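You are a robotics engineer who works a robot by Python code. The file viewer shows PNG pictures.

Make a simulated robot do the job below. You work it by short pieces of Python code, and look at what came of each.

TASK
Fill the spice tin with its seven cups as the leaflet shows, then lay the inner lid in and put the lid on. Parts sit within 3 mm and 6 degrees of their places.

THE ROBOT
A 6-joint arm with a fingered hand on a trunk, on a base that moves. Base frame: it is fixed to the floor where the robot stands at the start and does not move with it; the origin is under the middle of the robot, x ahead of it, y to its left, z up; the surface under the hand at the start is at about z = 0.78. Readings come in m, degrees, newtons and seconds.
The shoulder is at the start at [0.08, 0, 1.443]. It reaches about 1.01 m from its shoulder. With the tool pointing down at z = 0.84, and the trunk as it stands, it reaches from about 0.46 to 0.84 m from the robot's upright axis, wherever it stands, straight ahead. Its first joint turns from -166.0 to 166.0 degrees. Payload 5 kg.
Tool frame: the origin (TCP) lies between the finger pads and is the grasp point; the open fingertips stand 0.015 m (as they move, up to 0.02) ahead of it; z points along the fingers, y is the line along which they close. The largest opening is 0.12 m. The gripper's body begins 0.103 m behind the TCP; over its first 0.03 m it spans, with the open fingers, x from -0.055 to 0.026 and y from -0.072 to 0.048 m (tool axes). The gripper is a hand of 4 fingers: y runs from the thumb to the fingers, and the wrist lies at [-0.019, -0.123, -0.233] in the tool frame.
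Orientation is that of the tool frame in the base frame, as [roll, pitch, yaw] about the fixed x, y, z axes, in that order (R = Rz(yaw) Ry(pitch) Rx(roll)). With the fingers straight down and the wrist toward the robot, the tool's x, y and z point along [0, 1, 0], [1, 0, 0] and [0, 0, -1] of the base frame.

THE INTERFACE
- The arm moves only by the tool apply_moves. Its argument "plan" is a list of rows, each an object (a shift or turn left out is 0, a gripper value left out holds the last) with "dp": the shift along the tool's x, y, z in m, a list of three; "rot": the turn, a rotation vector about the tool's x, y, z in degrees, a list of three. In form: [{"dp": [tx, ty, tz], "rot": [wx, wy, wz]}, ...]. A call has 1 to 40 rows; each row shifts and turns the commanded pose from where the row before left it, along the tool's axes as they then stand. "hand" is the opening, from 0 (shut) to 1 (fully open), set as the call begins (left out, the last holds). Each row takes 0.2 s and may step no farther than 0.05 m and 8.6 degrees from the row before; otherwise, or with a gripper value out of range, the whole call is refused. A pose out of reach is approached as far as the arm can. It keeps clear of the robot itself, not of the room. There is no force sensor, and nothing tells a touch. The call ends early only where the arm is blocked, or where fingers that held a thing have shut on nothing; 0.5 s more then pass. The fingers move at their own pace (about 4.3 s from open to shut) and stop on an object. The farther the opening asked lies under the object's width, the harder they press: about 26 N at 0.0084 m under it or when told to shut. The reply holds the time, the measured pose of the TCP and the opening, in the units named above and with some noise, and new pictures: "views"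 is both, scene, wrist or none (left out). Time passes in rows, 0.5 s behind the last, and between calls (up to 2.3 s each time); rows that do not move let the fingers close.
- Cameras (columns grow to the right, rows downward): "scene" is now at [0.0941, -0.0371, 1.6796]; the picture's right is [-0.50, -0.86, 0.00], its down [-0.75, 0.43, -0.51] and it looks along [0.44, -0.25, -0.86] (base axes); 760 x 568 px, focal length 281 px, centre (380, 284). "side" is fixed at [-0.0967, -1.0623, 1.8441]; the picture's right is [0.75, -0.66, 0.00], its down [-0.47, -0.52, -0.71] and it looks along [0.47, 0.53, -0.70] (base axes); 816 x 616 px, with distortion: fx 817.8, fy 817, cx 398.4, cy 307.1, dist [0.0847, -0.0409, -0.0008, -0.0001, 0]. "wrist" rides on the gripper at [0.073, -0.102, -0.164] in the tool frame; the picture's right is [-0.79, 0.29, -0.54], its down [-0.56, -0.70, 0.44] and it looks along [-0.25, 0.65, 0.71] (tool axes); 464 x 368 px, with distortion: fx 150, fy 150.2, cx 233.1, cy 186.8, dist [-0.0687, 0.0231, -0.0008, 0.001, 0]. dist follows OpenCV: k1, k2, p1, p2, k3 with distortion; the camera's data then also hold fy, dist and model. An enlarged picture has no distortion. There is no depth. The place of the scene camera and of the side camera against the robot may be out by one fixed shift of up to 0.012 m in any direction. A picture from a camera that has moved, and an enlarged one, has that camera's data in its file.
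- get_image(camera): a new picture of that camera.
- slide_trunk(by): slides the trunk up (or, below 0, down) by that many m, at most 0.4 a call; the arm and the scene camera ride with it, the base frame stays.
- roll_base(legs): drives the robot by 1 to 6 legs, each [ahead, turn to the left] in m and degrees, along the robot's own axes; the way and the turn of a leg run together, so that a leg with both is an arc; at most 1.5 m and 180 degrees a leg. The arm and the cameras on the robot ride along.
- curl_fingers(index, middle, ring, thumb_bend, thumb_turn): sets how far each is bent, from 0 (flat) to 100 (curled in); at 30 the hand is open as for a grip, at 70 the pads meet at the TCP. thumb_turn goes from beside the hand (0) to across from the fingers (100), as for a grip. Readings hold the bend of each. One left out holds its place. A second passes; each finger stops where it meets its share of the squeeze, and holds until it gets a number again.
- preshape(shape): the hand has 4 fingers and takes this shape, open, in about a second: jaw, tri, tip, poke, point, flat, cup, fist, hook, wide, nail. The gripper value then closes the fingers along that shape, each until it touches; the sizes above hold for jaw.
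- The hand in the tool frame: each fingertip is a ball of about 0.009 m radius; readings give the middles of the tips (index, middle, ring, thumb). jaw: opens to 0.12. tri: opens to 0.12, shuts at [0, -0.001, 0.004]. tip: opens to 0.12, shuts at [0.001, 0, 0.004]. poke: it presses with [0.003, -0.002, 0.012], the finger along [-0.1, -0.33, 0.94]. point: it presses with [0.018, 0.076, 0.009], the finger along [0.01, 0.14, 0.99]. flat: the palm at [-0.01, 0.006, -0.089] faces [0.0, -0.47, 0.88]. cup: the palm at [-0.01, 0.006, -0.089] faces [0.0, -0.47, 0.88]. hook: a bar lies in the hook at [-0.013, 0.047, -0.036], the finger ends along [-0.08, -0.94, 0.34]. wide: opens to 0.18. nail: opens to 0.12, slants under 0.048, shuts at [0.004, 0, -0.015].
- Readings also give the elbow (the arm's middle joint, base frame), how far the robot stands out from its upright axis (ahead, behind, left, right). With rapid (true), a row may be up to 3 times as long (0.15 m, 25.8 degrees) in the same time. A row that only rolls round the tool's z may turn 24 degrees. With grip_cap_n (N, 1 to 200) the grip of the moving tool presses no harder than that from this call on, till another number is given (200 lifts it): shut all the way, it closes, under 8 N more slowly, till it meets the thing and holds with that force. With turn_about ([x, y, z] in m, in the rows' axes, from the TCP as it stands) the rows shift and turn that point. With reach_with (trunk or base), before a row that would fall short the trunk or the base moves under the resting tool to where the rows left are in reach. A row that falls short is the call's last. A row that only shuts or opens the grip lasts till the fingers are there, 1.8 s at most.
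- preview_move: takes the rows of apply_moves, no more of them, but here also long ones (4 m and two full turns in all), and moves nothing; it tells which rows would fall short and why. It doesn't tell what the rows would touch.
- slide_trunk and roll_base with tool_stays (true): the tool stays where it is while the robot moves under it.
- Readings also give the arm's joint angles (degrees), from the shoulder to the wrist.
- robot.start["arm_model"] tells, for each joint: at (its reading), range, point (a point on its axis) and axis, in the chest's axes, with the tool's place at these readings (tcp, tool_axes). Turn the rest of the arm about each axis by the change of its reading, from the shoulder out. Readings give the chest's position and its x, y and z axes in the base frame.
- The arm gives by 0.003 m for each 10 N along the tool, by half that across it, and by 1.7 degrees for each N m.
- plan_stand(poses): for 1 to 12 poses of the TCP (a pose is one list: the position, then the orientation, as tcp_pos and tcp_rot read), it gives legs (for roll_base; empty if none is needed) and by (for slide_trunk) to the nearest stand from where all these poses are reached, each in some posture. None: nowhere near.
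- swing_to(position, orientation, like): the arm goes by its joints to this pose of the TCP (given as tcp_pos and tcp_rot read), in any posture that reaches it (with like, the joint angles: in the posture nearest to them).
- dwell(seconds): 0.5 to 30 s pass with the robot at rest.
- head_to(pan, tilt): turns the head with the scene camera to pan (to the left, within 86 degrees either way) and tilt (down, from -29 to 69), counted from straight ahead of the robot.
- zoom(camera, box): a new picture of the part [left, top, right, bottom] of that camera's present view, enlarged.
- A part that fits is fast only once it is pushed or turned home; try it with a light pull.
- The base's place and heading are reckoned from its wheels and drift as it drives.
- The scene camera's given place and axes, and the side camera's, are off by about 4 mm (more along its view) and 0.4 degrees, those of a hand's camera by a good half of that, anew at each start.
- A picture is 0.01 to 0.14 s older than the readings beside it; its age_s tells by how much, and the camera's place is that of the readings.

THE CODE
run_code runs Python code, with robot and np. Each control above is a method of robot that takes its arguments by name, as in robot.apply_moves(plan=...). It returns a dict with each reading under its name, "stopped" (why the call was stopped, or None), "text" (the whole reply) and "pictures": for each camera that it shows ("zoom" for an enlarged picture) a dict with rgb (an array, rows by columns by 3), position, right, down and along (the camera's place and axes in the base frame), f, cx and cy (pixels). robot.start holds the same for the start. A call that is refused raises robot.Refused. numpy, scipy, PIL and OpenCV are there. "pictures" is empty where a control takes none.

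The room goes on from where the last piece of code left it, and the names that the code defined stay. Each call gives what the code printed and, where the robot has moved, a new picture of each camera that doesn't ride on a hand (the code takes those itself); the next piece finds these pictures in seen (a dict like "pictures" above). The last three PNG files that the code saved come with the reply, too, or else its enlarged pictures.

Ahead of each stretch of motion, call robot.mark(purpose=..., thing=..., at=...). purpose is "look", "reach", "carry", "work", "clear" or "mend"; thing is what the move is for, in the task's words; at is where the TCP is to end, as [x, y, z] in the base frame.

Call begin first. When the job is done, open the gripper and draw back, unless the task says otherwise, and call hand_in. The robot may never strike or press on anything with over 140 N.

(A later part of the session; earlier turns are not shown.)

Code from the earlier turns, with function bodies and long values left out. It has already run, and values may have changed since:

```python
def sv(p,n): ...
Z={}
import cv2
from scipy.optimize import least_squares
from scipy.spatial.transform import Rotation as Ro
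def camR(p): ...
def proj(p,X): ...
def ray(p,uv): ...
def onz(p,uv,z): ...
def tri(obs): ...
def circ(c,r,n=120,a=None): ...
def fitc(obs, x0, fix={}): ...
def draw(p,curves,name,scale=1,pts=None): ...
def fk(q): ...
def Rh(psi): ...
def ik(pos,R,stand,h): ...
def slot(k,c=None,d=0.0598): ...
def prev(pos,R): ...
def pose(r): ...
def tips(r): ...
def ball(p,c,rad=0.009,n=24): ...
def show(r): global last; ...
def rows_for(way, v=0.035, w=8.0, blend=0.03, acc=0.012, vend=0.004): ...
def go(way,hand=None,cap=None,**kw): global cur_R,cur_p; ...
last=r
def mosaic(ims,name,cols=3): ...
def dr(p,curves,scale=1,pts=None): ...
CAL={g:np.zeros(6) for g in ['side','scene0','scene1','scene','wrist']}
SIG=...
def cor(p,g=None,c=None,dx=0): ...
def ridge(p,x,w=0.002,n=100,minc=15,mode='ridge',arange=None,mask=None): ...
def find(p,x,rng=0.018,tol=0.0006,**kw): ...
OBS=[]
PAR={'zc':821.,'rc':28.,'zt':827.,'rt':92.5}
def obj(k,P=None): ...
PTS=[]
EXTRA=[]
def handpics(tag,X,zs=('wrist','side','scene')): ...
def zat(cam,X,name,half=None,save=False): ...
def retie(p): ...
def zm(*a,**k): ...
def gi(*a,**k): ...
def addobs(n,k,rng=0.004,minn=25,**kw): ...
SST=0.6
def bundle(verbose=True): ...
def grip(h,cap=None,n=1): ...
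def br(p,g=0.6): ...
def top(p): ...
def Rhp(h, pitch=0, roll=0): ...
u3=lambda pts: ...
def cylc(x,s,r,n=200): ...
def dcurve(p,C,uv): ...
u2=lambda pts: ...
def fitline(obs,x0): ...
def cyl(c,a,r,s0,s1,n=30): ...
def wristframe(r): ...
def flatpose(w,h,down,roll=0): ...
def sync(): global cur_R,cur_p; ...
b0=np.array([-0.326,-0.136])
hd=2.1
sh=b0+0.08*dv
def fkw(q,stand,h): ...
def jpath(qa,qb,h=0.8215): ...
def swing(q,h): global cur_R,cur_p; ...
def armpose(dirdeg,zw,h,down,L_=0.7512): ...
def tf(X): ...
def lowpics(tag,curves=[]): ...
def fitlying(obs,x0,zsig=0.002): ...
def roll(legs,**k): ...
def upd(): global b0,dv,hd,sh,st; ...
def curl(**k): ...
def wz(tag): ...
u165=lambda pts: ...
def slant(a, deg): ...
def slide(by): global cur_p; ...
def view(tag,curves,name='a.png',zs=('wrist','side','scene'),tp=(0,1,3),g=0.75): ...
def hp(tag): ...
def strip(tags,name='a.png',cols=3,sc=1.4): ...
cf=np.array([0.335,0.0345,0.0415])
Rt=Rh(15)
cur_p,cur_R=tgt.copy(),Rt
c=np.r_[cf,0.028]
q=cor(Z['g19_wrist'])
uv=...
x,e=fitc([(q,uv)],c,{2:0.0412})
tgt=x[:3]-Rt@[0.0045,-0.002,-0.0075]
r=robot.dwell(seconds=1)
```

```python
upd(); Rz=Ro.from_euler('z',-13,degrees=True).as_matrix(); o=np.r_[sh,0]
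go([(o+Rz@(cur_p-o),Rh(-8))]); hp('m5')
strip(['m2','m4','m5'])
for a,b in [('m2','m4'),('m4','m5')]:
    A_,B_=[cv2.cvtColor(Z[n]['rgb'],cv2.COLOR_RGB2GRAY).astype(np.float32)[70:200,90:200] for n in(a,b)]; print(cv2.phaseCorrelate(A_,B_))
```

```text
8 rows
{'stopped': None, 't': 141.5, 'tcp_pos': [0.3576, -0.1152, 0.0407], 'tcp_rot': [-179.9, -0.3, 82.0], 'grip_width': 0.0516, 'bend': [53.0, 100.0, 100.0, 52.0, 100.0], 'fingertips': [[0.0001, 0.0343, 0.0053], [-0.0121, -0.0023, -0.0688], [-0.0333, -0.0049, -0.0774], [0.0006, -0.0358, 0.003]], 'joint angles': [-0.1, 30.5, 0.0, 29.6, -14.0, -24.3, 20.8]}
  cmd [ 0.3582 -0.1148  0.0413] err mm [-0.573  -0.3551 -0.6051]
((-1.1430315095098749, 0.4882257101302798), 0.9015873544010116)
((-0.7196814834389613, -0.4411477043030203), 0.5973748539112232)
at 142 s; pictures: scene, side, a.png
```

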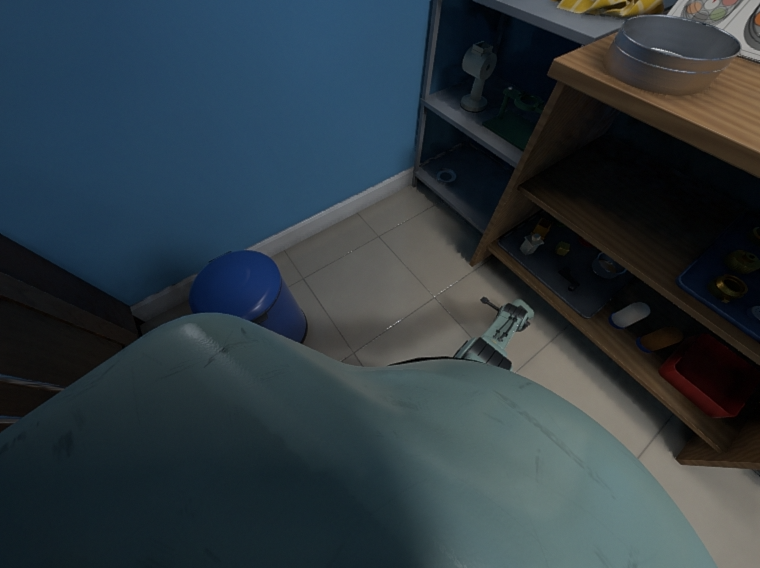

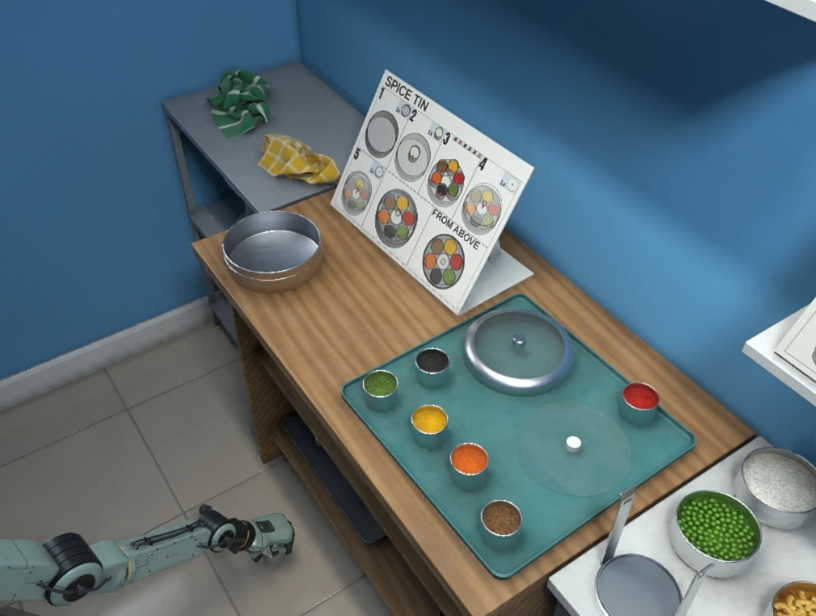

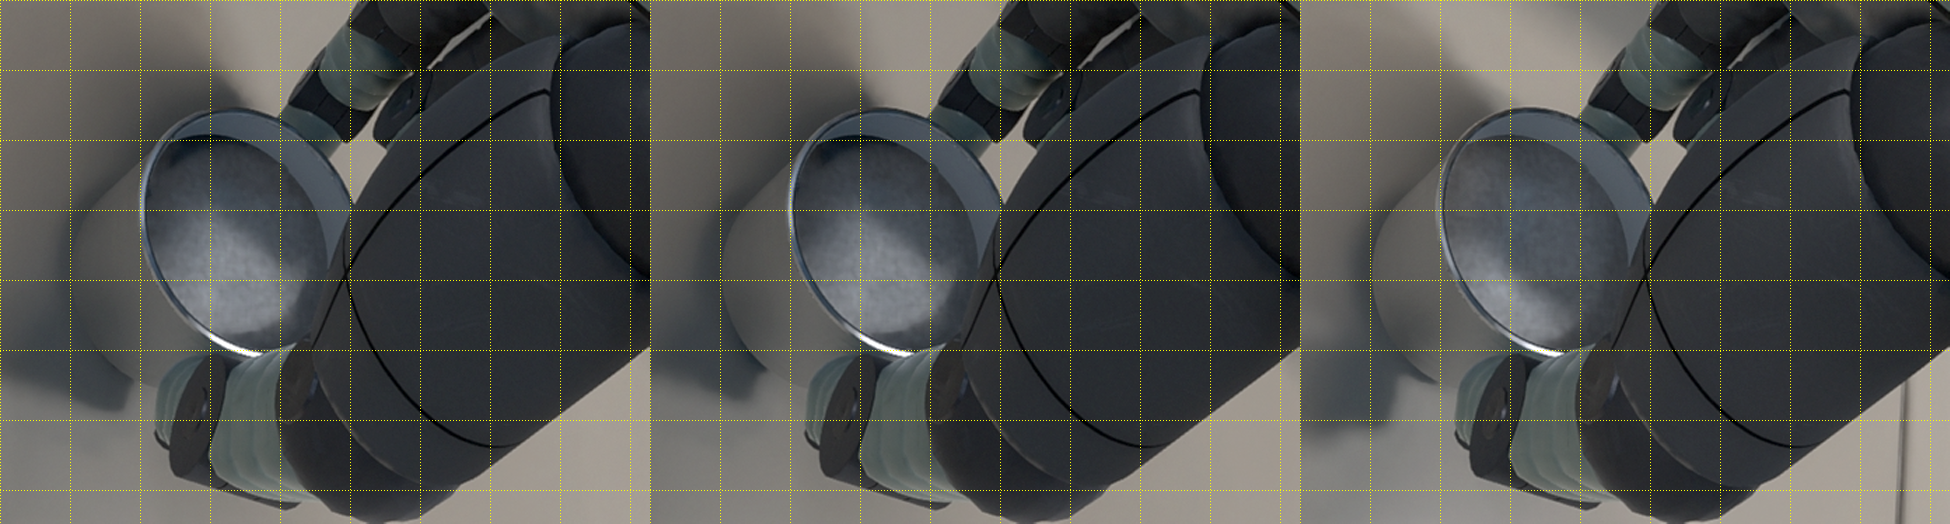

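```python
Rt=Rh(-8); cf=cur_p+Rt@[0.0045,-0.0005,0]; cf[2]=0.0412
robot.mark(purpose='mend',thing='white cup',at=(cf+[0,0,-0.008]).tolist())
go([(cur_p+[0,0,-0.007],Rt)],v=0.006,acc=0.004); hp('m6')
grip(0.56); hp('m7')
slide(0.045)
show(robot.preshape(shape='tri'))
tgt=cf-Rt@[0,-0.003,-0.0085]
go([(tgt+[0,0,0.045],Rt)],hand=0.6,v=0.004,acc=0.002)
slide(-0.045); hp('m8')
grip(0,7); hp('m9')
strip(['m6','m7','m8','m9'],cols=2)
```

```text
3 rows
{'stopped': None, 't': 142.4, 'tcp_pos': [0.3576, -0.1146, 0.0345], 'tcp_rot': [-179.9, -0.2, 82.0], 'grip_width': 0.0516, 'bend': [53.0, 100.0, 100.0, 52.0, 100.0], 'fingertips': [[0.0001, 0.0343, 0.0053], [-0.0121, -0.0023, -0.0688], [-0.0333, -0.0049, -0.0774], [0.0006, -0.0358, 0.003]], 'joint angles': [-0.1, 33.1, 0.0, 23.2, -16.7, -20.6, 23.6]}
  cmd [ 0.3582 -0.1148  0.0343] err mm [-0.573   0.2449  0.1949]
{'stopped': None, 't': 143.9, 'tcp_pos': [0.3578, -0.1146, 0.0349], 'tcp_rot': [-179.9, -0.2, 82.0], 'grip_width': 0.0657, 'bend': [47.0, 93.0, 95.0, 48.0, 100.0], 'fingertips': [[-0.0008, 0.0418, 0.0054], [-0.0127, -0.0041, -0.0566], [-0.0329, -0.0082, -0.066], [-0.0001, -0.0443, 0.003]], 'joint angles': [-0.1, 33.1, 0.0, 23.3, -16.6, -20.7, 23.5]}
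  cmd [ 0.3582 -0.1148  0.0343] err mm [-0.373   0.2449  0.5949]
{'stopped': None, 't': 145.1, 'tcp_pos': [0.3575, -0.1139, 0.0793], 'tcp_rot': [-179.9, -0.2, 82.0], 'grip_width': 0.0659, 'bend': [47.0, 93.0, 95.0, 48.0, 100.0], 'fingertips': [[-0.0008, 0.0418, 0.0054], [-0.0119, -0.0033, -0.0568], [-0.0329, -0.0074, -0.0646], [-0.0001, -0.0443, 0.003]], 'joint angles': [-0.2, 32.9, 0.0, 23.9, -16.4, -21.0, 23.3]}
  cmd [ 0.3582 -0.1148  0.0343] err mm [-0.673   0.9449 44.9949]
[-0.3618, -0.1371, 0.8511] [-0.131, 0.709] []
sync [ 0.8228 -0.141  -0.2657]
{'stopped': None, 't': 146.0, 'tcp_pos': [0.3576, -0.1139, 0.0794], 'tcp_rot': [-179.9, -0.2, 82.0], 'grip_width': 0.1166, 'bend': [31.0, 33.0, 95.0, 30.0, 97.0], 'fingertips': [[0.0113, 0.0674, 0.0039], [-0.0116, 0.0636, 0.0052], [-0.0329, -0.0074, -0.0646], [0.0002, -0.0703, 0.0025]], 'joint angles': [-0.2, 32.9, 0.0, 24.0, -16.3, -21.1, 23.2]}
  cmd [ 0.3583 -0.114   0.079 ] err mm [-0.7228  0.141   0.3657]
3 rows
{'stopped': None, 't': 148.2, 'tcp_pos': [0.3612, -0.1105, 0.0776], 'tcp_rot': [-179.9, -0.2, 82.0], 'grip_width': 0.0724, 'bend': [46.0, 46.0, 95.0, 46.0, 99.0], 'fingertips': [[0.0108, 0.045, 0.005], [-0.0127, 0.0451, 0.0041], [-0.0329, -0.0074, -0.0646], [-0.0004, -0.0461, 0.0041]], 'joint angles': [-0.5, 35.6, 0.0, 18.1, -19.6, -18.2, 26.9]}
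  cmd [ 0.3613 -0.1107  0.0777] err mm [-0.0749  0.2366 -0.1   ]
{'stopped': None, 't': 149.4, 'tcp_pos': [0.3612, -0.1114, 0.0325], 'tcp_rot': [-179.9, -0.2, 82.0], 'grip_width': 0.0724, 'bend': [46.0, 46.0, 95.0, 46.0, 99.0], 'fingertips': [[0.0108, 0.045, 0.005], [-0.0127, 0.0451, 0.0041], [-0.0329, -0.0074, -0.0646], [-0.0004, -0.0461, 0.0041]], 'joint angles': [-0.5, 35.3, 0.0, 18.7, -19.3, -18.5, 26.6]}
  cmd [ 0.3613 -0.1107  0.0777] err mm [ -0.0749  -0.6634 -45.2   ]
[-0.3618, -0.1378, 0.8068] [-0.086, 0.754] []
sync [-0.5522  1.1852  0.6968]
{'stopped': None, 't': 151.3, 'tcp_pos': [0.361, -0.1114, 0.0322], 'tcp_rot': [-179.9, -0.2, 82.0], 'grip_width': 0.0503, 'bend': [54.0, 55.0, 99.0, 53.0, 100.0], 'fingertips': [[0.0116, 0.0348, 0.0054], [-0.0117, 0.0319, 0.0047], [-0.0341, -0.0086, -0.0715], [-0.0004, -0.037, 0.0042]], 'joint angles': [-0.5, 35.3, 0.0, 18.6, -19.3, -18.5, 26.7]}
  cmd [ 0.3606 -0.1102  0.0332] err mm [ 0.3522 -1.1852 -0.9968]
at 151 s; pictures: scene, side, a.png
```

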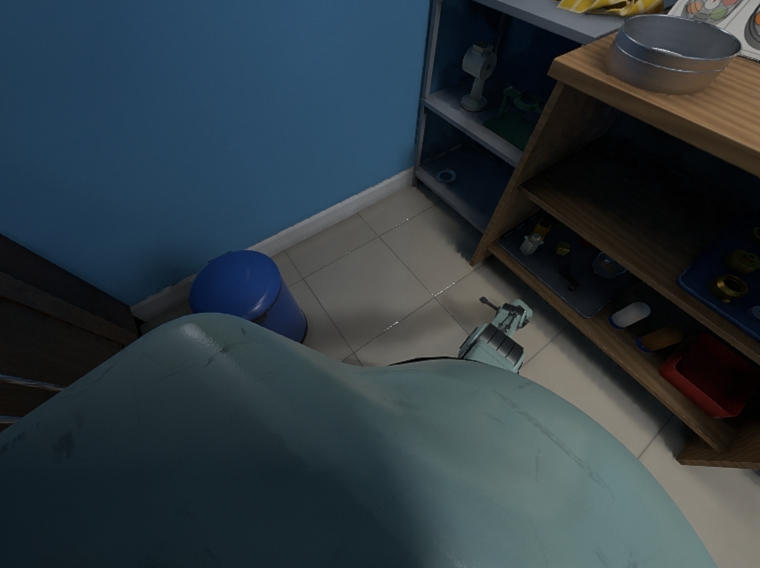

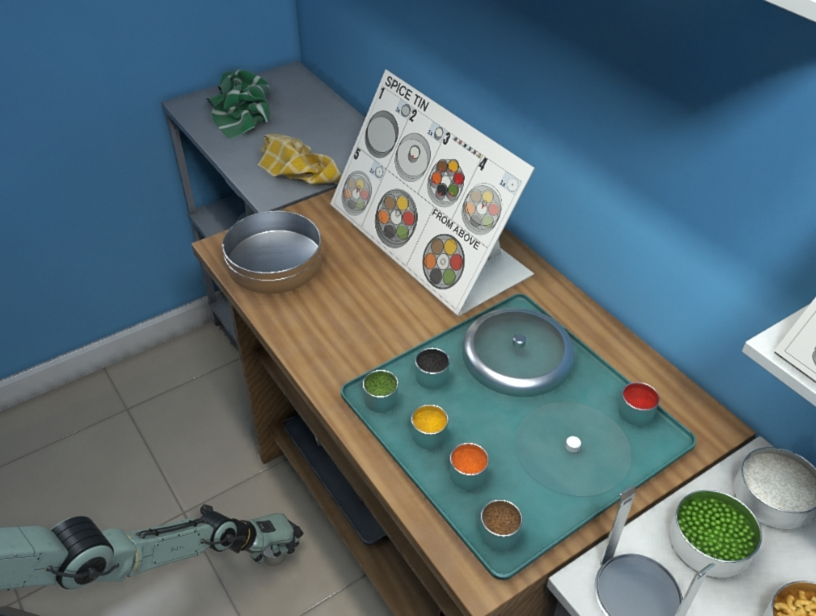

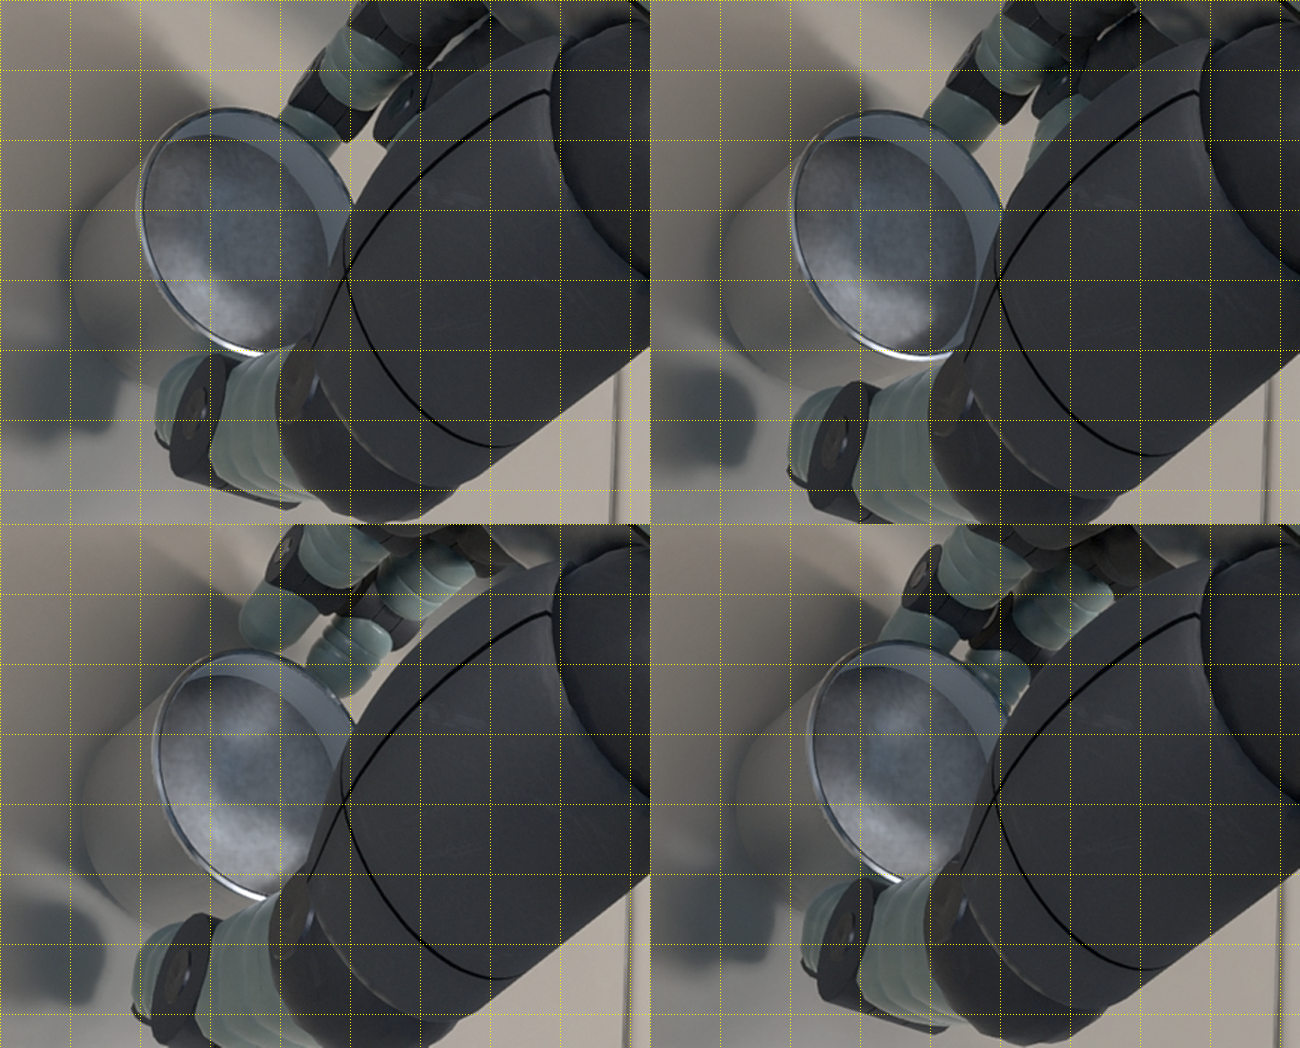

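```python
def shift(a,b):
    A_,B_=[cv2.Laplacian(cv2.GaussianBlur(cv2.cvtColor(Z[n]['rgb'],cv2.COLOR_RGB2GRAY).astype(np.float32),(0,0),1),cv2.CV_32F)[70:250,85:195] for n in(a,b)]
    s,c=cv2.phaseCorrelate(A_,B_); print('shift px',np.round(s,2),round(c,2)); return np.hypot(*s)
robot.mark(purpose='mend',thing='white cup',at=[0.13,0.18,0.92])
go([(cur_p+[0,0,0.01],Rt)],v=0.006,acc=0.004); hp('m10')
assert shift('m9','m10')<2.5
slide(0.128); hp('m11'); assert shift('m10','m11')<2.5
go([([0.128,0.178,0.52],Rh(32))],v=0.03,acc=0.007); hp('m12'); shift('m11','m12')
strip(['m9','m11','m12'])
```

```text
3 rows
{'stopped': None, 't': 152.4, 'tcp_pos': [0.361, -0.1104, 0.0423], 'tcp_rot': [-179.9, -0.2, 82.0], 'grip_width': 0.05, 'bend': [54.0, 55.0, 100.0, 53.0, 100.0], 'fingertips': [[0.0116, 0.0348, 0.0054], [-0.0117, 0.0319, 0.0047], [-0.0325, -0.0053, -0.0779], [-0.0004, -0.037, 0.0042]], 'joint angles': [-0.6, 31.7, 0.0, 27.8, -15.2, -23.8, 22.3]}
  cmd [ 0.3606 -0.1102  0.0432] err mm [ 0.3522 -0.1852 -0.8968]
shift px [-0.27  0.42] 0.93
{'stopped': None, 't': 154.6, 'tcp_pos': [0.3622, -0.1101, 0.1702], 'tcp_rot': [-179.9, -0.2, 82.0], 'grip_width': 0.05, 'bend': [54.0, 55.0, 100.0, 53.0, 100.0], 'fingertips': [[0.0116, 0.0348, 0.0054], [-0.0117, 0.0319, 0.0047], [-0.0325, -0.0053, -0.0779], [-0.0004, -0.037, 0.0042]], 'joint angles': [-0.6, 31.8, 0.0, 27.7, -15.2, -23.7, 22.3]}
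  cmd [ 0.3606 -0.1102  0.0432] err mm [  1.5522   0.1148 127.0032]
[-0.3624, -0.1379, 0.9348] [-0.214, 0.626] []
sync [-0.6122  0.1774  0.6896]
shift px [-0.13 -0.08] 0.56
22 rows
{'stopped': None, 't': 159.3, 'tcp_pos': [0.1265, 0.1796, 0.5213], 'tcp_rot': [-179.9, 0.0, 122.1], 'grip_width': 0.049, 'bend': [53.0, 55.0, 100.0, 53.0, 100.0], 'fingertips': [[0.0114, 0.0343, 0.0047], [-0.0117, 0.0319, 0.0047], [-0.0325, -0.0053, -0.0779], [-0.0004, -0.037, 0.0042]], 'joint angles': [-34.5, 11.9, 0.0, 122.3, -2.5, -97.3, 3.0]}
  cmd [0.128 0.178 0.52 ] err mm [-1.5  1.6  1.3]
shift px [-2.18  0.49] 0.22
at 159 s; pictures: scene, side, a.png
```

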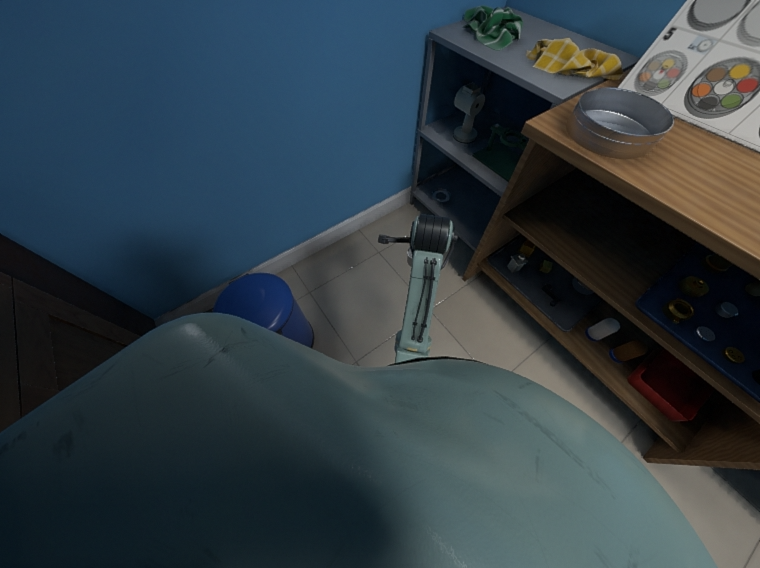

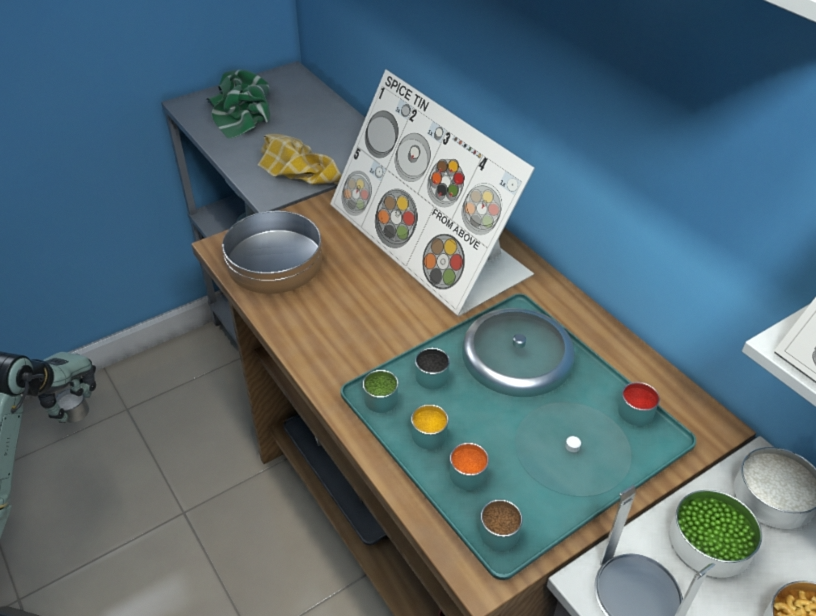

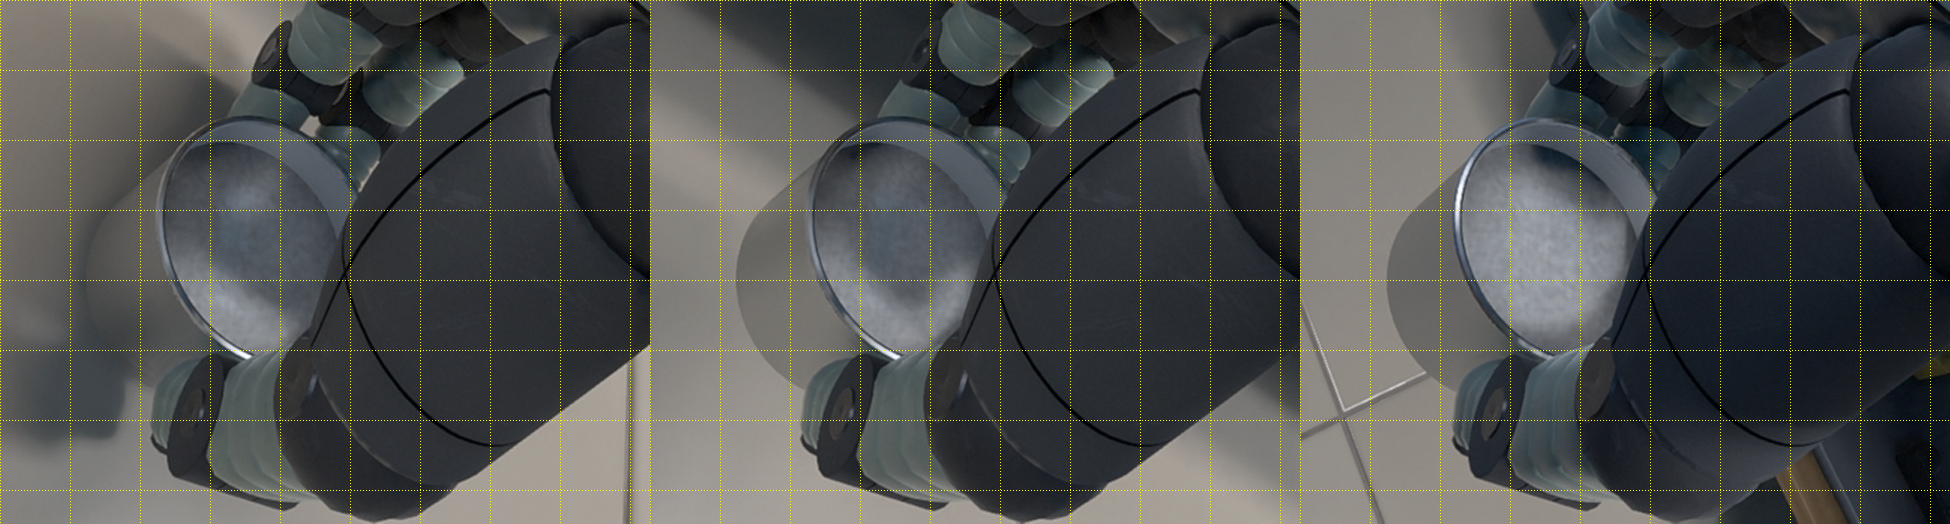

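```python
slide(0.398); hp('m13'); assert shift('m12','m13')<3
robot.mark(purpose='carry',thing='white cup',at=[0.534,0.009,0.817])
upd(); d=np.array([0.02,-0.275])-b0
roll([[0,float(np.degrees(np.arctan2(d[1],d[0]))-hd)],[float(np.linalg.norm(d)),0]]); hp('m14'); shift('m13','m14')
sync(); upd()
strip(['m12','m13','m14'])
```

```text
{'stopped': None, 't': 164.6, 'tcp_pos': [0.1279, 0.1799, 0.9174], 'tcp_rot': [-179.9, -0.1, 122.1], 'grip_width': 0.0485, 'bend': [53.0, 55.0, 100.0, 53.0, 100.0], 'fingertips': [[0.0111, 0.0341, 0.0046], [-0.0108, 0.0312, 0.0048], [-0.0325, -0.0053, -0.0779], [-0.0004, -0.037, 0.0042]], 'joint angles': [-34.5, 11.8, 0.0, 122.2, -2.4, -97.2, 3.0]}
  cmd [0.128 0.178 0.52 ] err mm [ -0.1   1.9 397.4]
[-0.3626, -0.1368, 1.3325] [-0.612, 0.228] []
sync [ 0.1095 -0.2927  1.5493]
shift px [1.55 0.01] 0.53
{'stopped': None, 't': 168.5, 'tcp_pos': [0.6037, -0.1397, 0.9161], 'tcp_rot': [-179.7, -0.3, 102.2], 'grip_width': 0.0488, 'bend': [53.0, 55.0, 100.0, 53.0, 100.0], 'fingertips': [[0.0111, 0.0341, 0.0046], [-0.0108, 0.0312, 0.0048], [-0.0325, -0.0053, -0.0779], [0.001, -0.037, 0.0048]], 'joint angles': [-34.4, 11.9, 0.0, 122.2, -2.3, -97.3, 3.0]}
  cmd [0.128  0.1796 0.9189] err mm [ 475.6905 -319.3073   -2.8493]
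[0.0335, -0.2656, -18.3] [0.0352, -0.2693, 1.3329]
shift px [-6.64 -5.26] 0.04
sync [-2.0675  0.4224  2.0464]
at 168 s; pictures: scene, side, a.png
```

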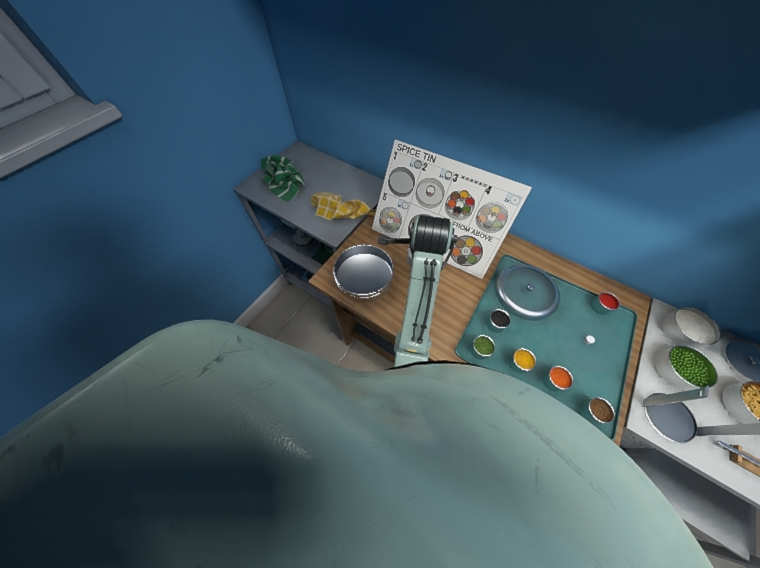

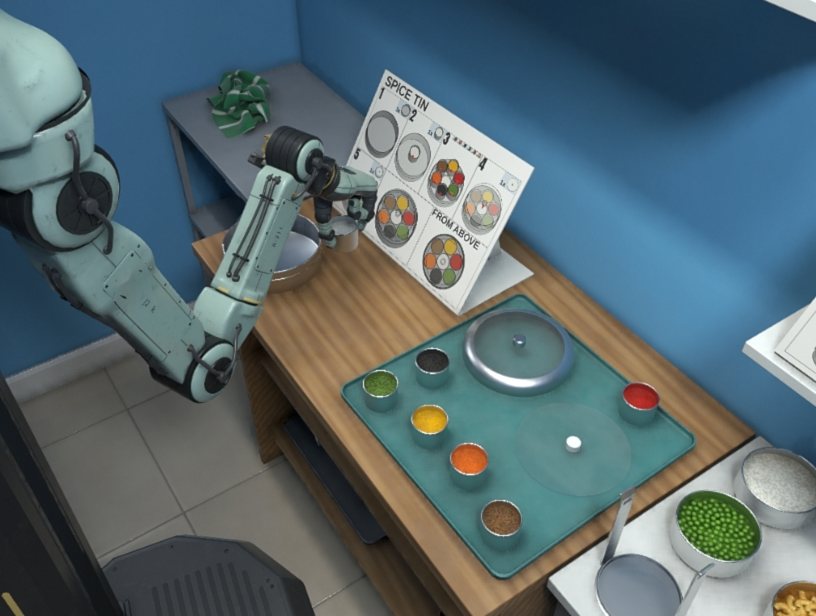

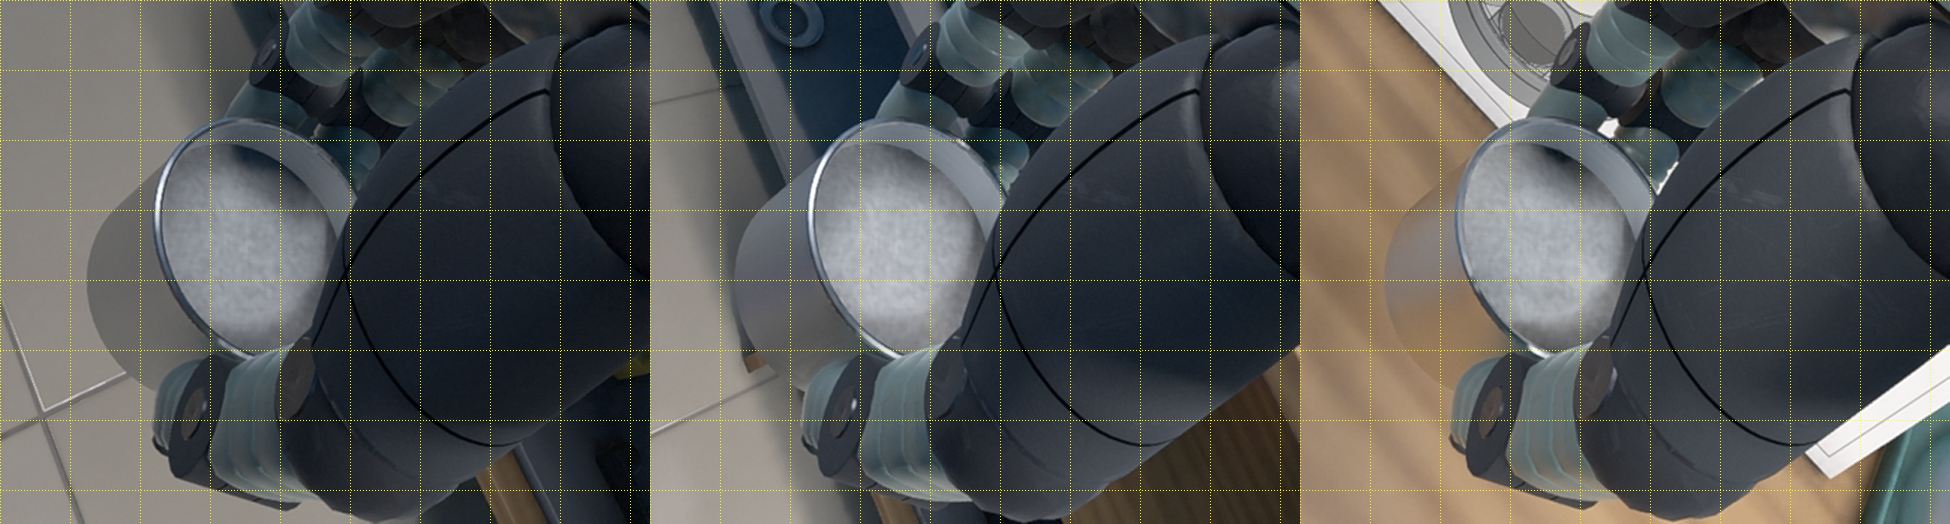

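```python
for n,p in Z.items():
    if p.get('cam') in('wrist','scene') and 'r' in p and p['r']['t']<100: p['old']=True
PTS=[(n,X,uv,s) for n,X,uv,s in PTS]; OLDP=len(PTS)
PAR.update(dx=0.,dy=0.,dyaw=0.)
def Told(P):
    R=Ro.from_euler('z',P['dyaw'],degrees=True).as_matrix(); c=np.array([0.53,-0.3,0]); return R,c-R@c+np.array([P['dx'],P['dy'],0])/1000
def bundle(verbose=True):
    keys=list(PAR); gs=list(CAL); stops=sorted({Z[n]['r']['t'] for n,_,_ in OBS if Z[n]['cam']=='wrist' or (Z[n]['cam']=='scene' and 'grp' not in Z[n])})
    pre=[(Z[n],k,ray(Z[n],uv)@camR(Z[n]).T,camR(Z[n])) for n,k,uv in OBS]
    def un(v): return dict(zip(keys,v)),{g:v[len(keys)+6*i:len(keys)+6*i+6] for i,g in enumerate(gs)},dict(zip(stops,v[len(keys)+6*len(gs):].reshape(-1,2,3)))
    def res(v,det=False):
        P,C,S=un(v); out=[]; Rg={g:Ro.from_rotvec(np.radians(C[g][3:])).as_matrix() for g in gs}; Ro_,to=Told(P)
        for p,k,rc,R in pre:
            g=p.get('grp',p['cam']); o=p['position']+R.T@C[g][:3]*1e-3+(S[p['r']['t']][int(g=='scene')]*1e-3 if g in('wrist','scene') else 0); r=rc@(Rg[g]@R); x=obj(k,P)
            if p.get('old'): o=Ro_@o+to; r=r@Ro_.T
            X=o+r*((x[2]-o[2])/r[:,2])[:,None]; d=(np.linalg.norm(X[:,:2]-x[:2],axis=1)-x[3])*1000
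            out.append(d if det else d/0.25*np.sqrt(6/max(len(d),40)))
        for i,(n,X,uv,s) in enumerate(PTS):
            p=Z[n]; q=cor(p,c=C[p.get('grp',p['cam'])])
            if i<OLDP and p['cam']=='side': X=Ro_@X+to
            d=(proj(q,X)[0]-uv)*np.linalg.norm(X-q['position'])/q['f']*1000; out.append(d if det else d/s)
        if det: return out
        return np.concatenate(out+[C[g]/SIG[g] for g in gs]+[S[s].ravel()/SST for s in stops]+[np.atleast_1d(f(P)) for f in EXTRA])
    s=least_squares(res,np.r_[[PAR[k] for k in keys],np.concatenate([CAL[g] for g in gs]),np.zeros(6*len(stops))],method='lm',xtol=1e-6,ftol=1e-6)
    P,C,S=un(s.x); PAR.update(P); CAL.update(C); sd=np.sqrt(np.diag(np.linalg.pinv(s.jac.T@s.jac))); globals()['STOP']=S
    if verbose:
        print({k:(round(float(P[k]),1),round(float(sd[i]),1)) for i,k in enumerate(keys)}); print({g:CAL[g].round(2) for g in('side','scene','wrist')},{k:v[0].round(1).tolist() for k,v in list(S.items())[-6:]})
        dd=res(s.x,True); print([(n,k,round(float(np.sqrt(np.mean(d**2))),2)) for (n,k,_),d in zip(OBS,dd) if np.sqrt(np.mean(d**2))>0.4],'cost',s.cost)
SIG['side']=SIG['scene0']=[40,40,40,2,2,2]
for k in ['tin','black','green','yellow','orange','brown','red']:
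    zat('scene',circ(obj(k),obj(k)[3]+0.01),'c5_'+k); addobs('c5_'+k,k,rng=0.02)
bundle()
zat('wrist',circ(obj('tin'),0.095,a=np.radians(np.linspace(-120,60,20))),'w5_tin'); addobs('w5_tin','tin')
for k in ['green','black']:
    zat('wrist',circ(obj(k),0.04),'w5_'+k); addobs('w5_'+k,k,minn=70)
mosaic([dr(cor(Z[n]),[circ(obj(k),obj(k)[3],60)],1.5,pts=[o[2] for o in OBS if o[0]==n][0] if any(o[0]==n for o in OBS) else None) for n,k in [('w5_tin','tin'),('w5_green','green'),('w5_black','black')]],'a.png')
```

```text
c5_tin tin [ 2.48 -0.4   0.    0.01] 95
c5_black black [ 2.29 -0.38  0.    0.01] 96
c5_green green [ 2.26 -0.36  0.   -0.02] 100
c5_yellow yellow [ 2.28 -0.33  0.   -0.05] 100
c5_orange orange [ 2.18 -0.34  0.   -0.04] 100
c5_brown brown [ 2.23 -0.24  0.   -0.05] 100
c5_red red [ 1.99 -0.33  0.    0.09] 84
{'zc': (830.2, 0.6), 'rc': (27.8, 0.1), 'zt': (835.9, 0.8), 'rt': (92.0, 0.3), 'whitex': (566.7, 0.9), 'whitey': (-509.2, 0.9), 'greenx': (467.9, 0.9), 'greeny': (-398.8, 0.9), 'blackx': (564.6, 0.9), 'blacky': (-417.2, 0.8), 'yellowx': (479.6, 0.9), 'yellowy': (-504.3, 0.9), 'orangex': (474.3, 1.0), 'orangey': (-597.0, 1.0), 'brownx': (439.4, 1.1), 'browny': (-696.4, 1.1), 'redx': (763.5, 1.1), 'redy': (-687.0, 1.2), 'tinx': (536.7, 1.5), 'tiny': (8.1, 1.5), 'dx': (2.4, 0.8), 'dy': (-0.3, 0.8), 'dyaw': (-0.0, 0.0)}
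{'side': array([24.64, -5.32, 11.25, -0.19,  0.7 ,  0.61]), 'scene': array([10.39,  1.67, -0.71, -0.06,  0.11, -0.04]), 'wrist': array([ 3.42,  1.2 ,  1.4 ,  0.01, -0.05,  0.1 ])} {12.7: [0.4, 0.0, 0.3], 16.5: [0.8, -0.3, -0.3], 18.4: [-0.5, 0.5, -0.1], 19.8: [-0.8, -0.1, -0.1], 168.5: [0.0, 0.0, 0.0]}
[] cost 65.92229537860537
w5_tin tin [ 1.36 -0.45  0.   -0.33] 61
w5_green green [-4. -4.  0.  0.] 0
w5_black black [ 0.93  2.15  0.   -0.21] 95
at 168 s; pictures: none, as the robot has not moved
```

```python
bundle()
t=obj('tin'); Rp=Rh(10); inh=np.array([0.0,-0.001,-0.009])
tgt=np.array([t[0],t[1],0.829])-(Rp@inh)*[1,1,0]
robot.mark(purpose='carry',thing='white cup',at=[tgt[0],tgt[1],0.817])
go([(np.r_[tgt[:2],0.89],Rp),(tgt,Rp)],blend=0.03,v=0.022,acc=0.006)
P,R=pose(last); hc=P+R@inh
hp('h6_wrist'); zat('side',circ(t,0.1),'h6_side'); zat('scene',circ(t,0.1),'h6_scene'); zat('wrist',circ(t,0.1),'h6t_wrist')
cv=[circ(hc,0.0279,40),circ(t,t[3],80)]
mosaic([dr(cor(Z[n]),cv,1.65 if 'wrist' in n else 1) for n in['h6_wrist','h6_side','h6t_wrist','h6_scene']],'a.png',2)
```

```text
{'zc': (830.1, 0.6), 'rc': (27.8, 0.1), 'zt': (836.0, 0.7), 'rt': (92.0, 0.2), 'whitex': (567.2, 0.7), 'whitey': (-509.1, 0.8), 'greenx': (468.6, 0.7), 'greeny': (-398.4, 0.7), 'blackx': (565.2, 0.6), 'blacky': (-417.1, 0.7), 'yellowx': (480.0, 0.8), 'yellowy': (-504.0, 0.8), 'orangex': (474.6, 0.9), 'orangey': (-596.8, 0.9), 'brownx': (439.5, 1.0), 'browny': (-696.1, 1.1), 'redx': (763.7, 1.1), 'redy': (-687.2, 1.2), 'tinx': (538.0, 0.8), 'tiny': (8.3, 0.8), 'dx': (2.9, 0.7), 'dy': (-0.3, 0.7), 'dyaw': (-0.0, 0.0)}
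{'side': array([23.54, -5.21, 11.62, -0.21,  0.64,  0.54]), 'scene': array([ 9.93,  0.73, -0.32, -0.05,  0.07, -0.14]), 'wrist': array([ 3.19,  0.92,  1.22,  0.07, -0.11,  0.06])} {12.7: [0.5, 0.1, 0.0], 16.5: [0.9, -0.4, -0.6], 18.4: [-0.5, 0.4, -0.4], 19.8: [-0.8, -0.2, -0.4], 168.5: [-0.3, -0.0, 1.2]}
[] cost 74.35229860144727
14 rows
{'stopped': None, 't': 171.5, 'tcp_pos': [0.539, 0.0096, 0.8283], 'tcp_rot': [179.7, 0.2, 99.9], 'grip_width': 0.0487, 'bend': [53.0, 55.0, 100.0, 53.0, 100.0], 'fingertips': [[0.0114, 0.0333, 0.0044], [-0.0108, 0.0312, 0.0048], [-0.0325, -0.0053, -0.0779], [-0.0005, -0.0377, 0.0042]], 'joint angles': [-58.4, 7.4, 0.0, 110.8, -18.1, -85.2, 26.4]}
  cmd [0.539  0.0085 0.829 ] err mm [-0.0198  1.085  -0.7   ]
at 172 s; pictures: scene, side, a.png
```

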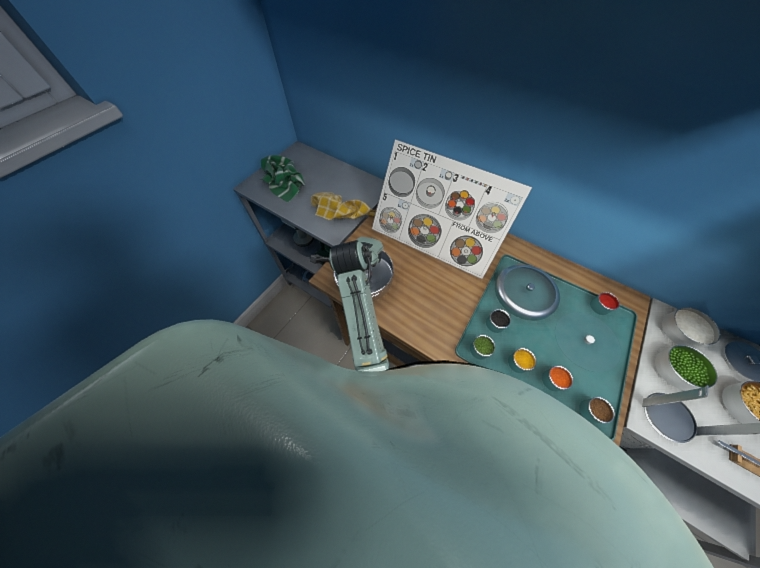

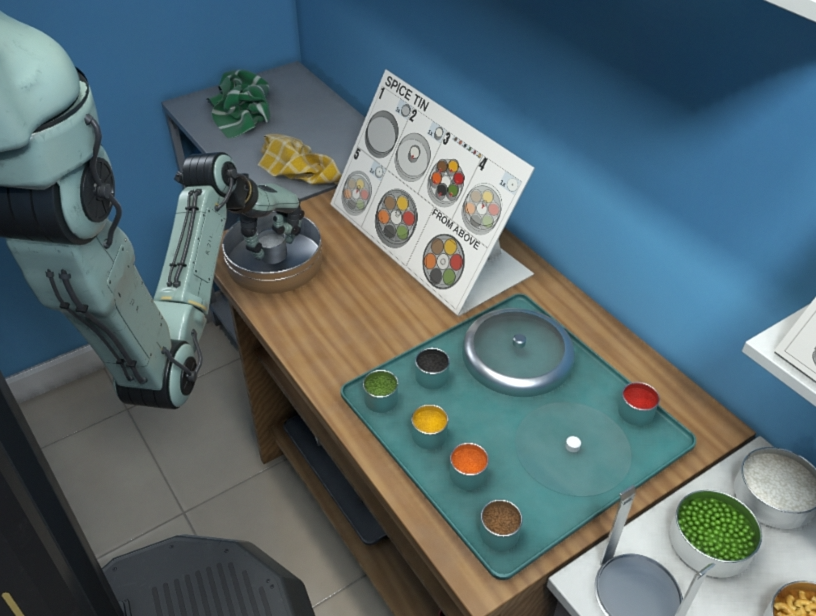

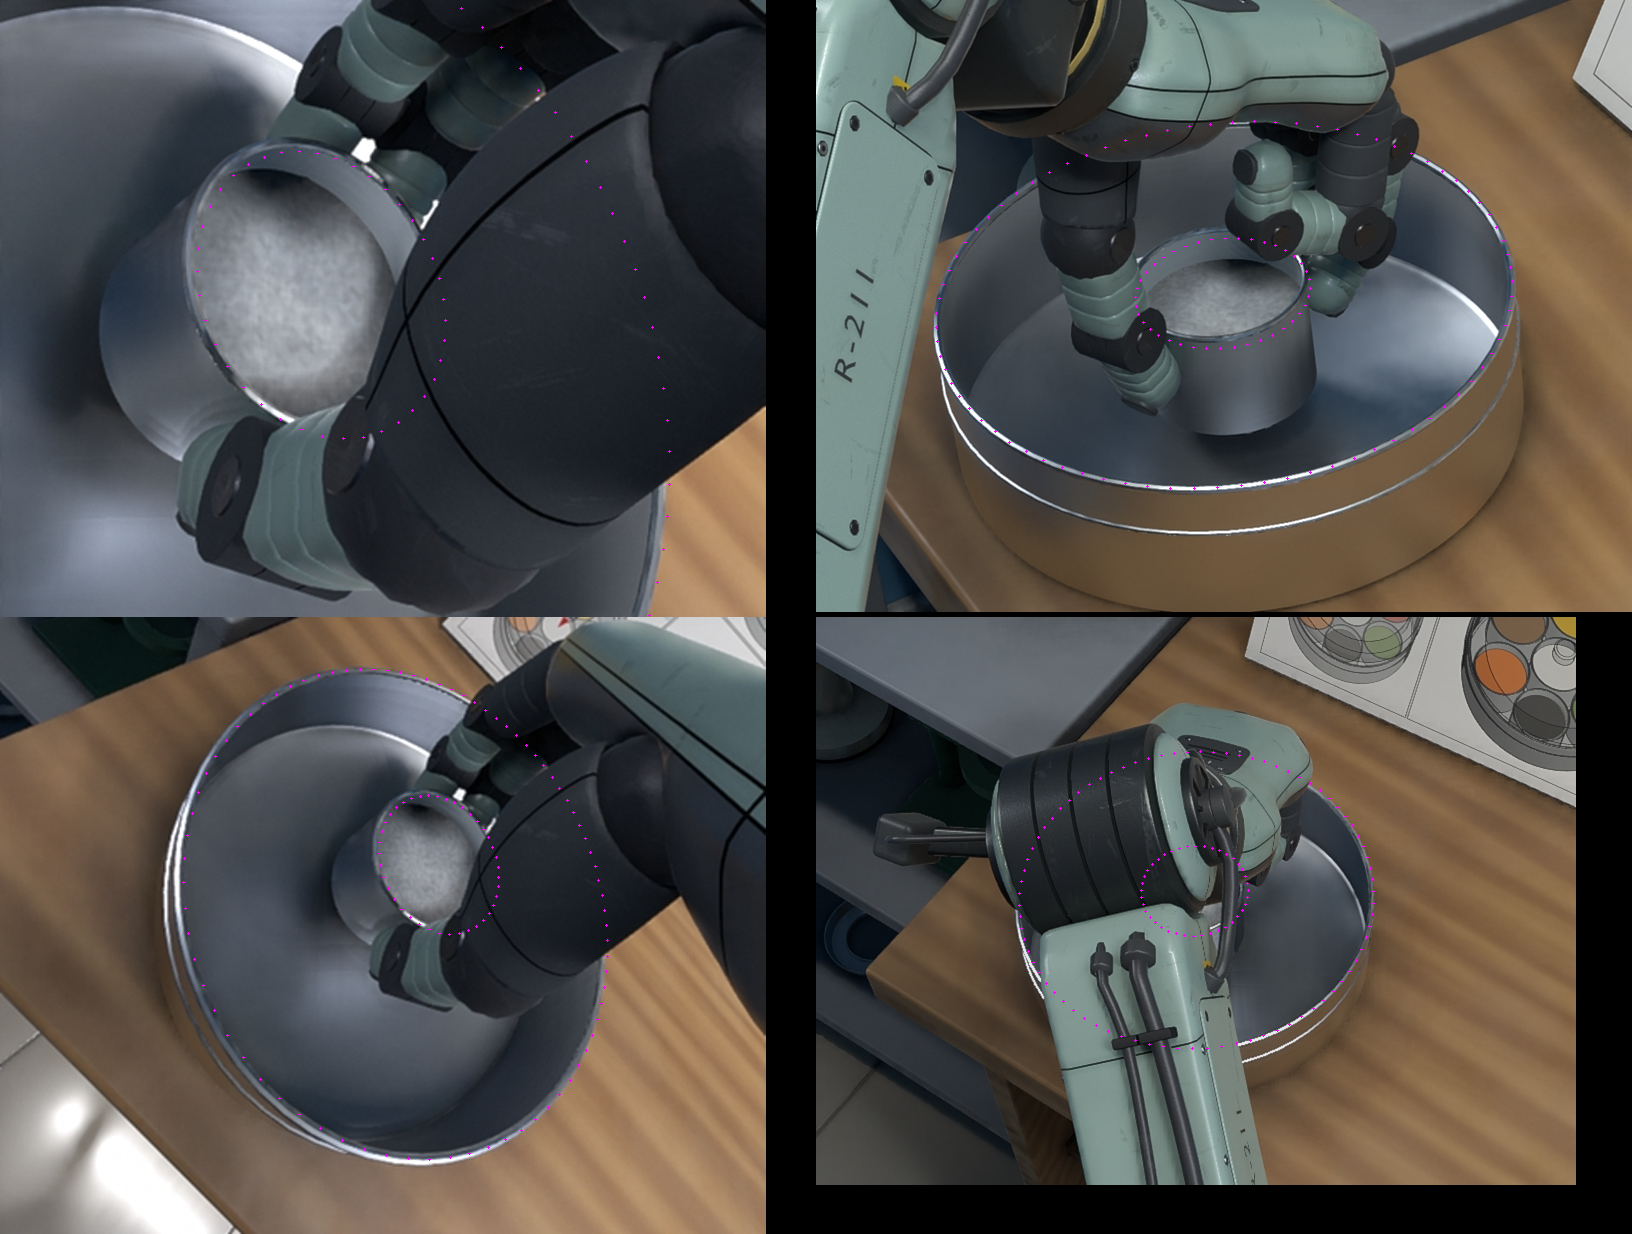

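```python
Wt=cor(Z['h6t_wrist']); Wc=cor(Z['h6_wrist']); Sd=cor(Z['h6_side'])
uvt=u165(np.array([(181,880),(195,790),(235,722),(290,683),(360,669),(420,679),(465,703),(601,960),(585,1040),(545,1110),(490,1148),(425,1160),(350,1143),(280,1098),(220,1025),(190,955)])-[0,617])
xt,e=fitc([(Wt,uvt)],t,{3:t[3]}); print('tin manual',(xt-t)*1000,e)
uv=ridge(Wt,xt,w=0.0025,n=200,minc=10); xt2,e=fitc([(Wt,uv)],xt,{3:t[3]}); print('tin auto',(xt2-t)*1000,e,len(uv))
d=np.linalg.norm(onz(Wt,uv,xt2[2])[:,:2]-xt2[:2],axis=1)-xt2[3]; OBS.append(('h6t_wrist','tin',uv[abs(d)<0.0007]))
bundle()
t=obj('tin'); off=STOP[last['t']][0]/1000; Wc=cor(Z['h6_wrist'],dx=off); Sd=cor(Z['h6_side'])
uw=u165([(189,245),(200,192),(235,155),(285,143),(340,157),(385,190),(415,228),(197,310),(230,372),(275,412)]); us=np.array([(1143,253),(1175,235),(1210,229),(1303,262),(1301,290),(1280,317),(1245,334),(1205,339),(1172,334)])-[816,0]
xc,e=fitc([(Wc,uw),(Sd,us)],np.r_[hc,0.0278],{3:0.0278}); print('cup',xc,e,'rel tin',(xc-t)[:3]*1000,'in hand',R.T@(xc[:3]-P-off)*1000)
print('wrist only',(fitc([(Wc,uw)],xc,{3:0.0278})[0]-t)[:3]*1000)
ub=u165([(150,235),(118,270),(100,320),(106,385),(135,432),(165,458)]); ubs=np.array([(1180,428),(1222,435),(1270,425),(1305,398),(1315,375)])-[816,0]
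xb,e=fitc([(Wc,ub),(Sd,ubs)],xc-[0,0,0.041,0],{3:0.0279}); print('bottom',xb,e,(xb-t)[:3]*1000)
mosaic([dr(Wc,[circ(xc,xc[3],40),circ(xb,xb[3],40)],1.65),dr(Sd,[circ(xc,xc[3],40),circ(xb,xb[3],40)])],'a.png',2)
```

```text
tin manual [-0.1365  0.9757 -1.5594  0.    ] 0.9598608314062659
tin auto [-1.3682  0.9573 -0.4328  0.    ] 0.21019316663015256 140
{'zc': (829.8, 0.6), 'rc': (27.9, 0.1), 'zt': (835.7, 0.6), 'rt': (92.2, 0.2), 'whitex': (567.1, 0.7), 'whitey': (-509.3, 0.8), 'greenx': (468.2, 0.6), 'greeny': (-398.6, 0.7), 'blackx': (565.1, 0.6), 'blacky': (-417.2, 0.7), 'yellowx': (479.8, 0.7), 'yellowy': (-504.4, 0.8), 'orangex': (474.5, 0.9), 'orangey': (-597.2, 0.9), 'brownx': (439.5, 1.0), 'browny': (-696.8, 1.0), 'redx': (764.1, 1.1), 'redy': (-687.5, 1.1), 'tinx': (537.3, 0.6), 'tiny': (8.9, 0.5), 'dx': (2.8, 0.7), 'dy': (-0.4, 0.7), 'dyaw': (-0.0, 0.0)}
{'side': array([24.39, -4.96,  9.51, -0.21,  0.68,  0.59]), 'scene': array([ 9.79,  1.26, -1.65, -0.06,  0.11, -0.08]), 'wrist': array([ 3.28,  0.99,  0.99,  0.04, -0.08,  0.1 ])} {12.7: [0.5, 0.1, 0.2], 16.5: [0.9, -0.3, -0.6], 18.4: [-0.5, 0.4, -0.5], 19.8: [-0.8, -0.2, -0.5], 168.5: [-0.8, 0.4, 1.1], 171.5: [0.5, -0.3, 0.2]}
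[] cost 78.07606986475311
cup [0.537  0.0121 0.8398 0.0278] 0.6959461886271764 rel tin [-0.3427  3.2084  4.1609] in hand [  3.2068  -1.9571 -11.3386]
wrist only [1.0771 2.7951 2.25  ]
bottom [0.5358 0.011  0.8007 0.0279] 0.20545897532320312 [ -1.5427   2.1225 -35.017 ]
at 172 s; pictures: a.png
```

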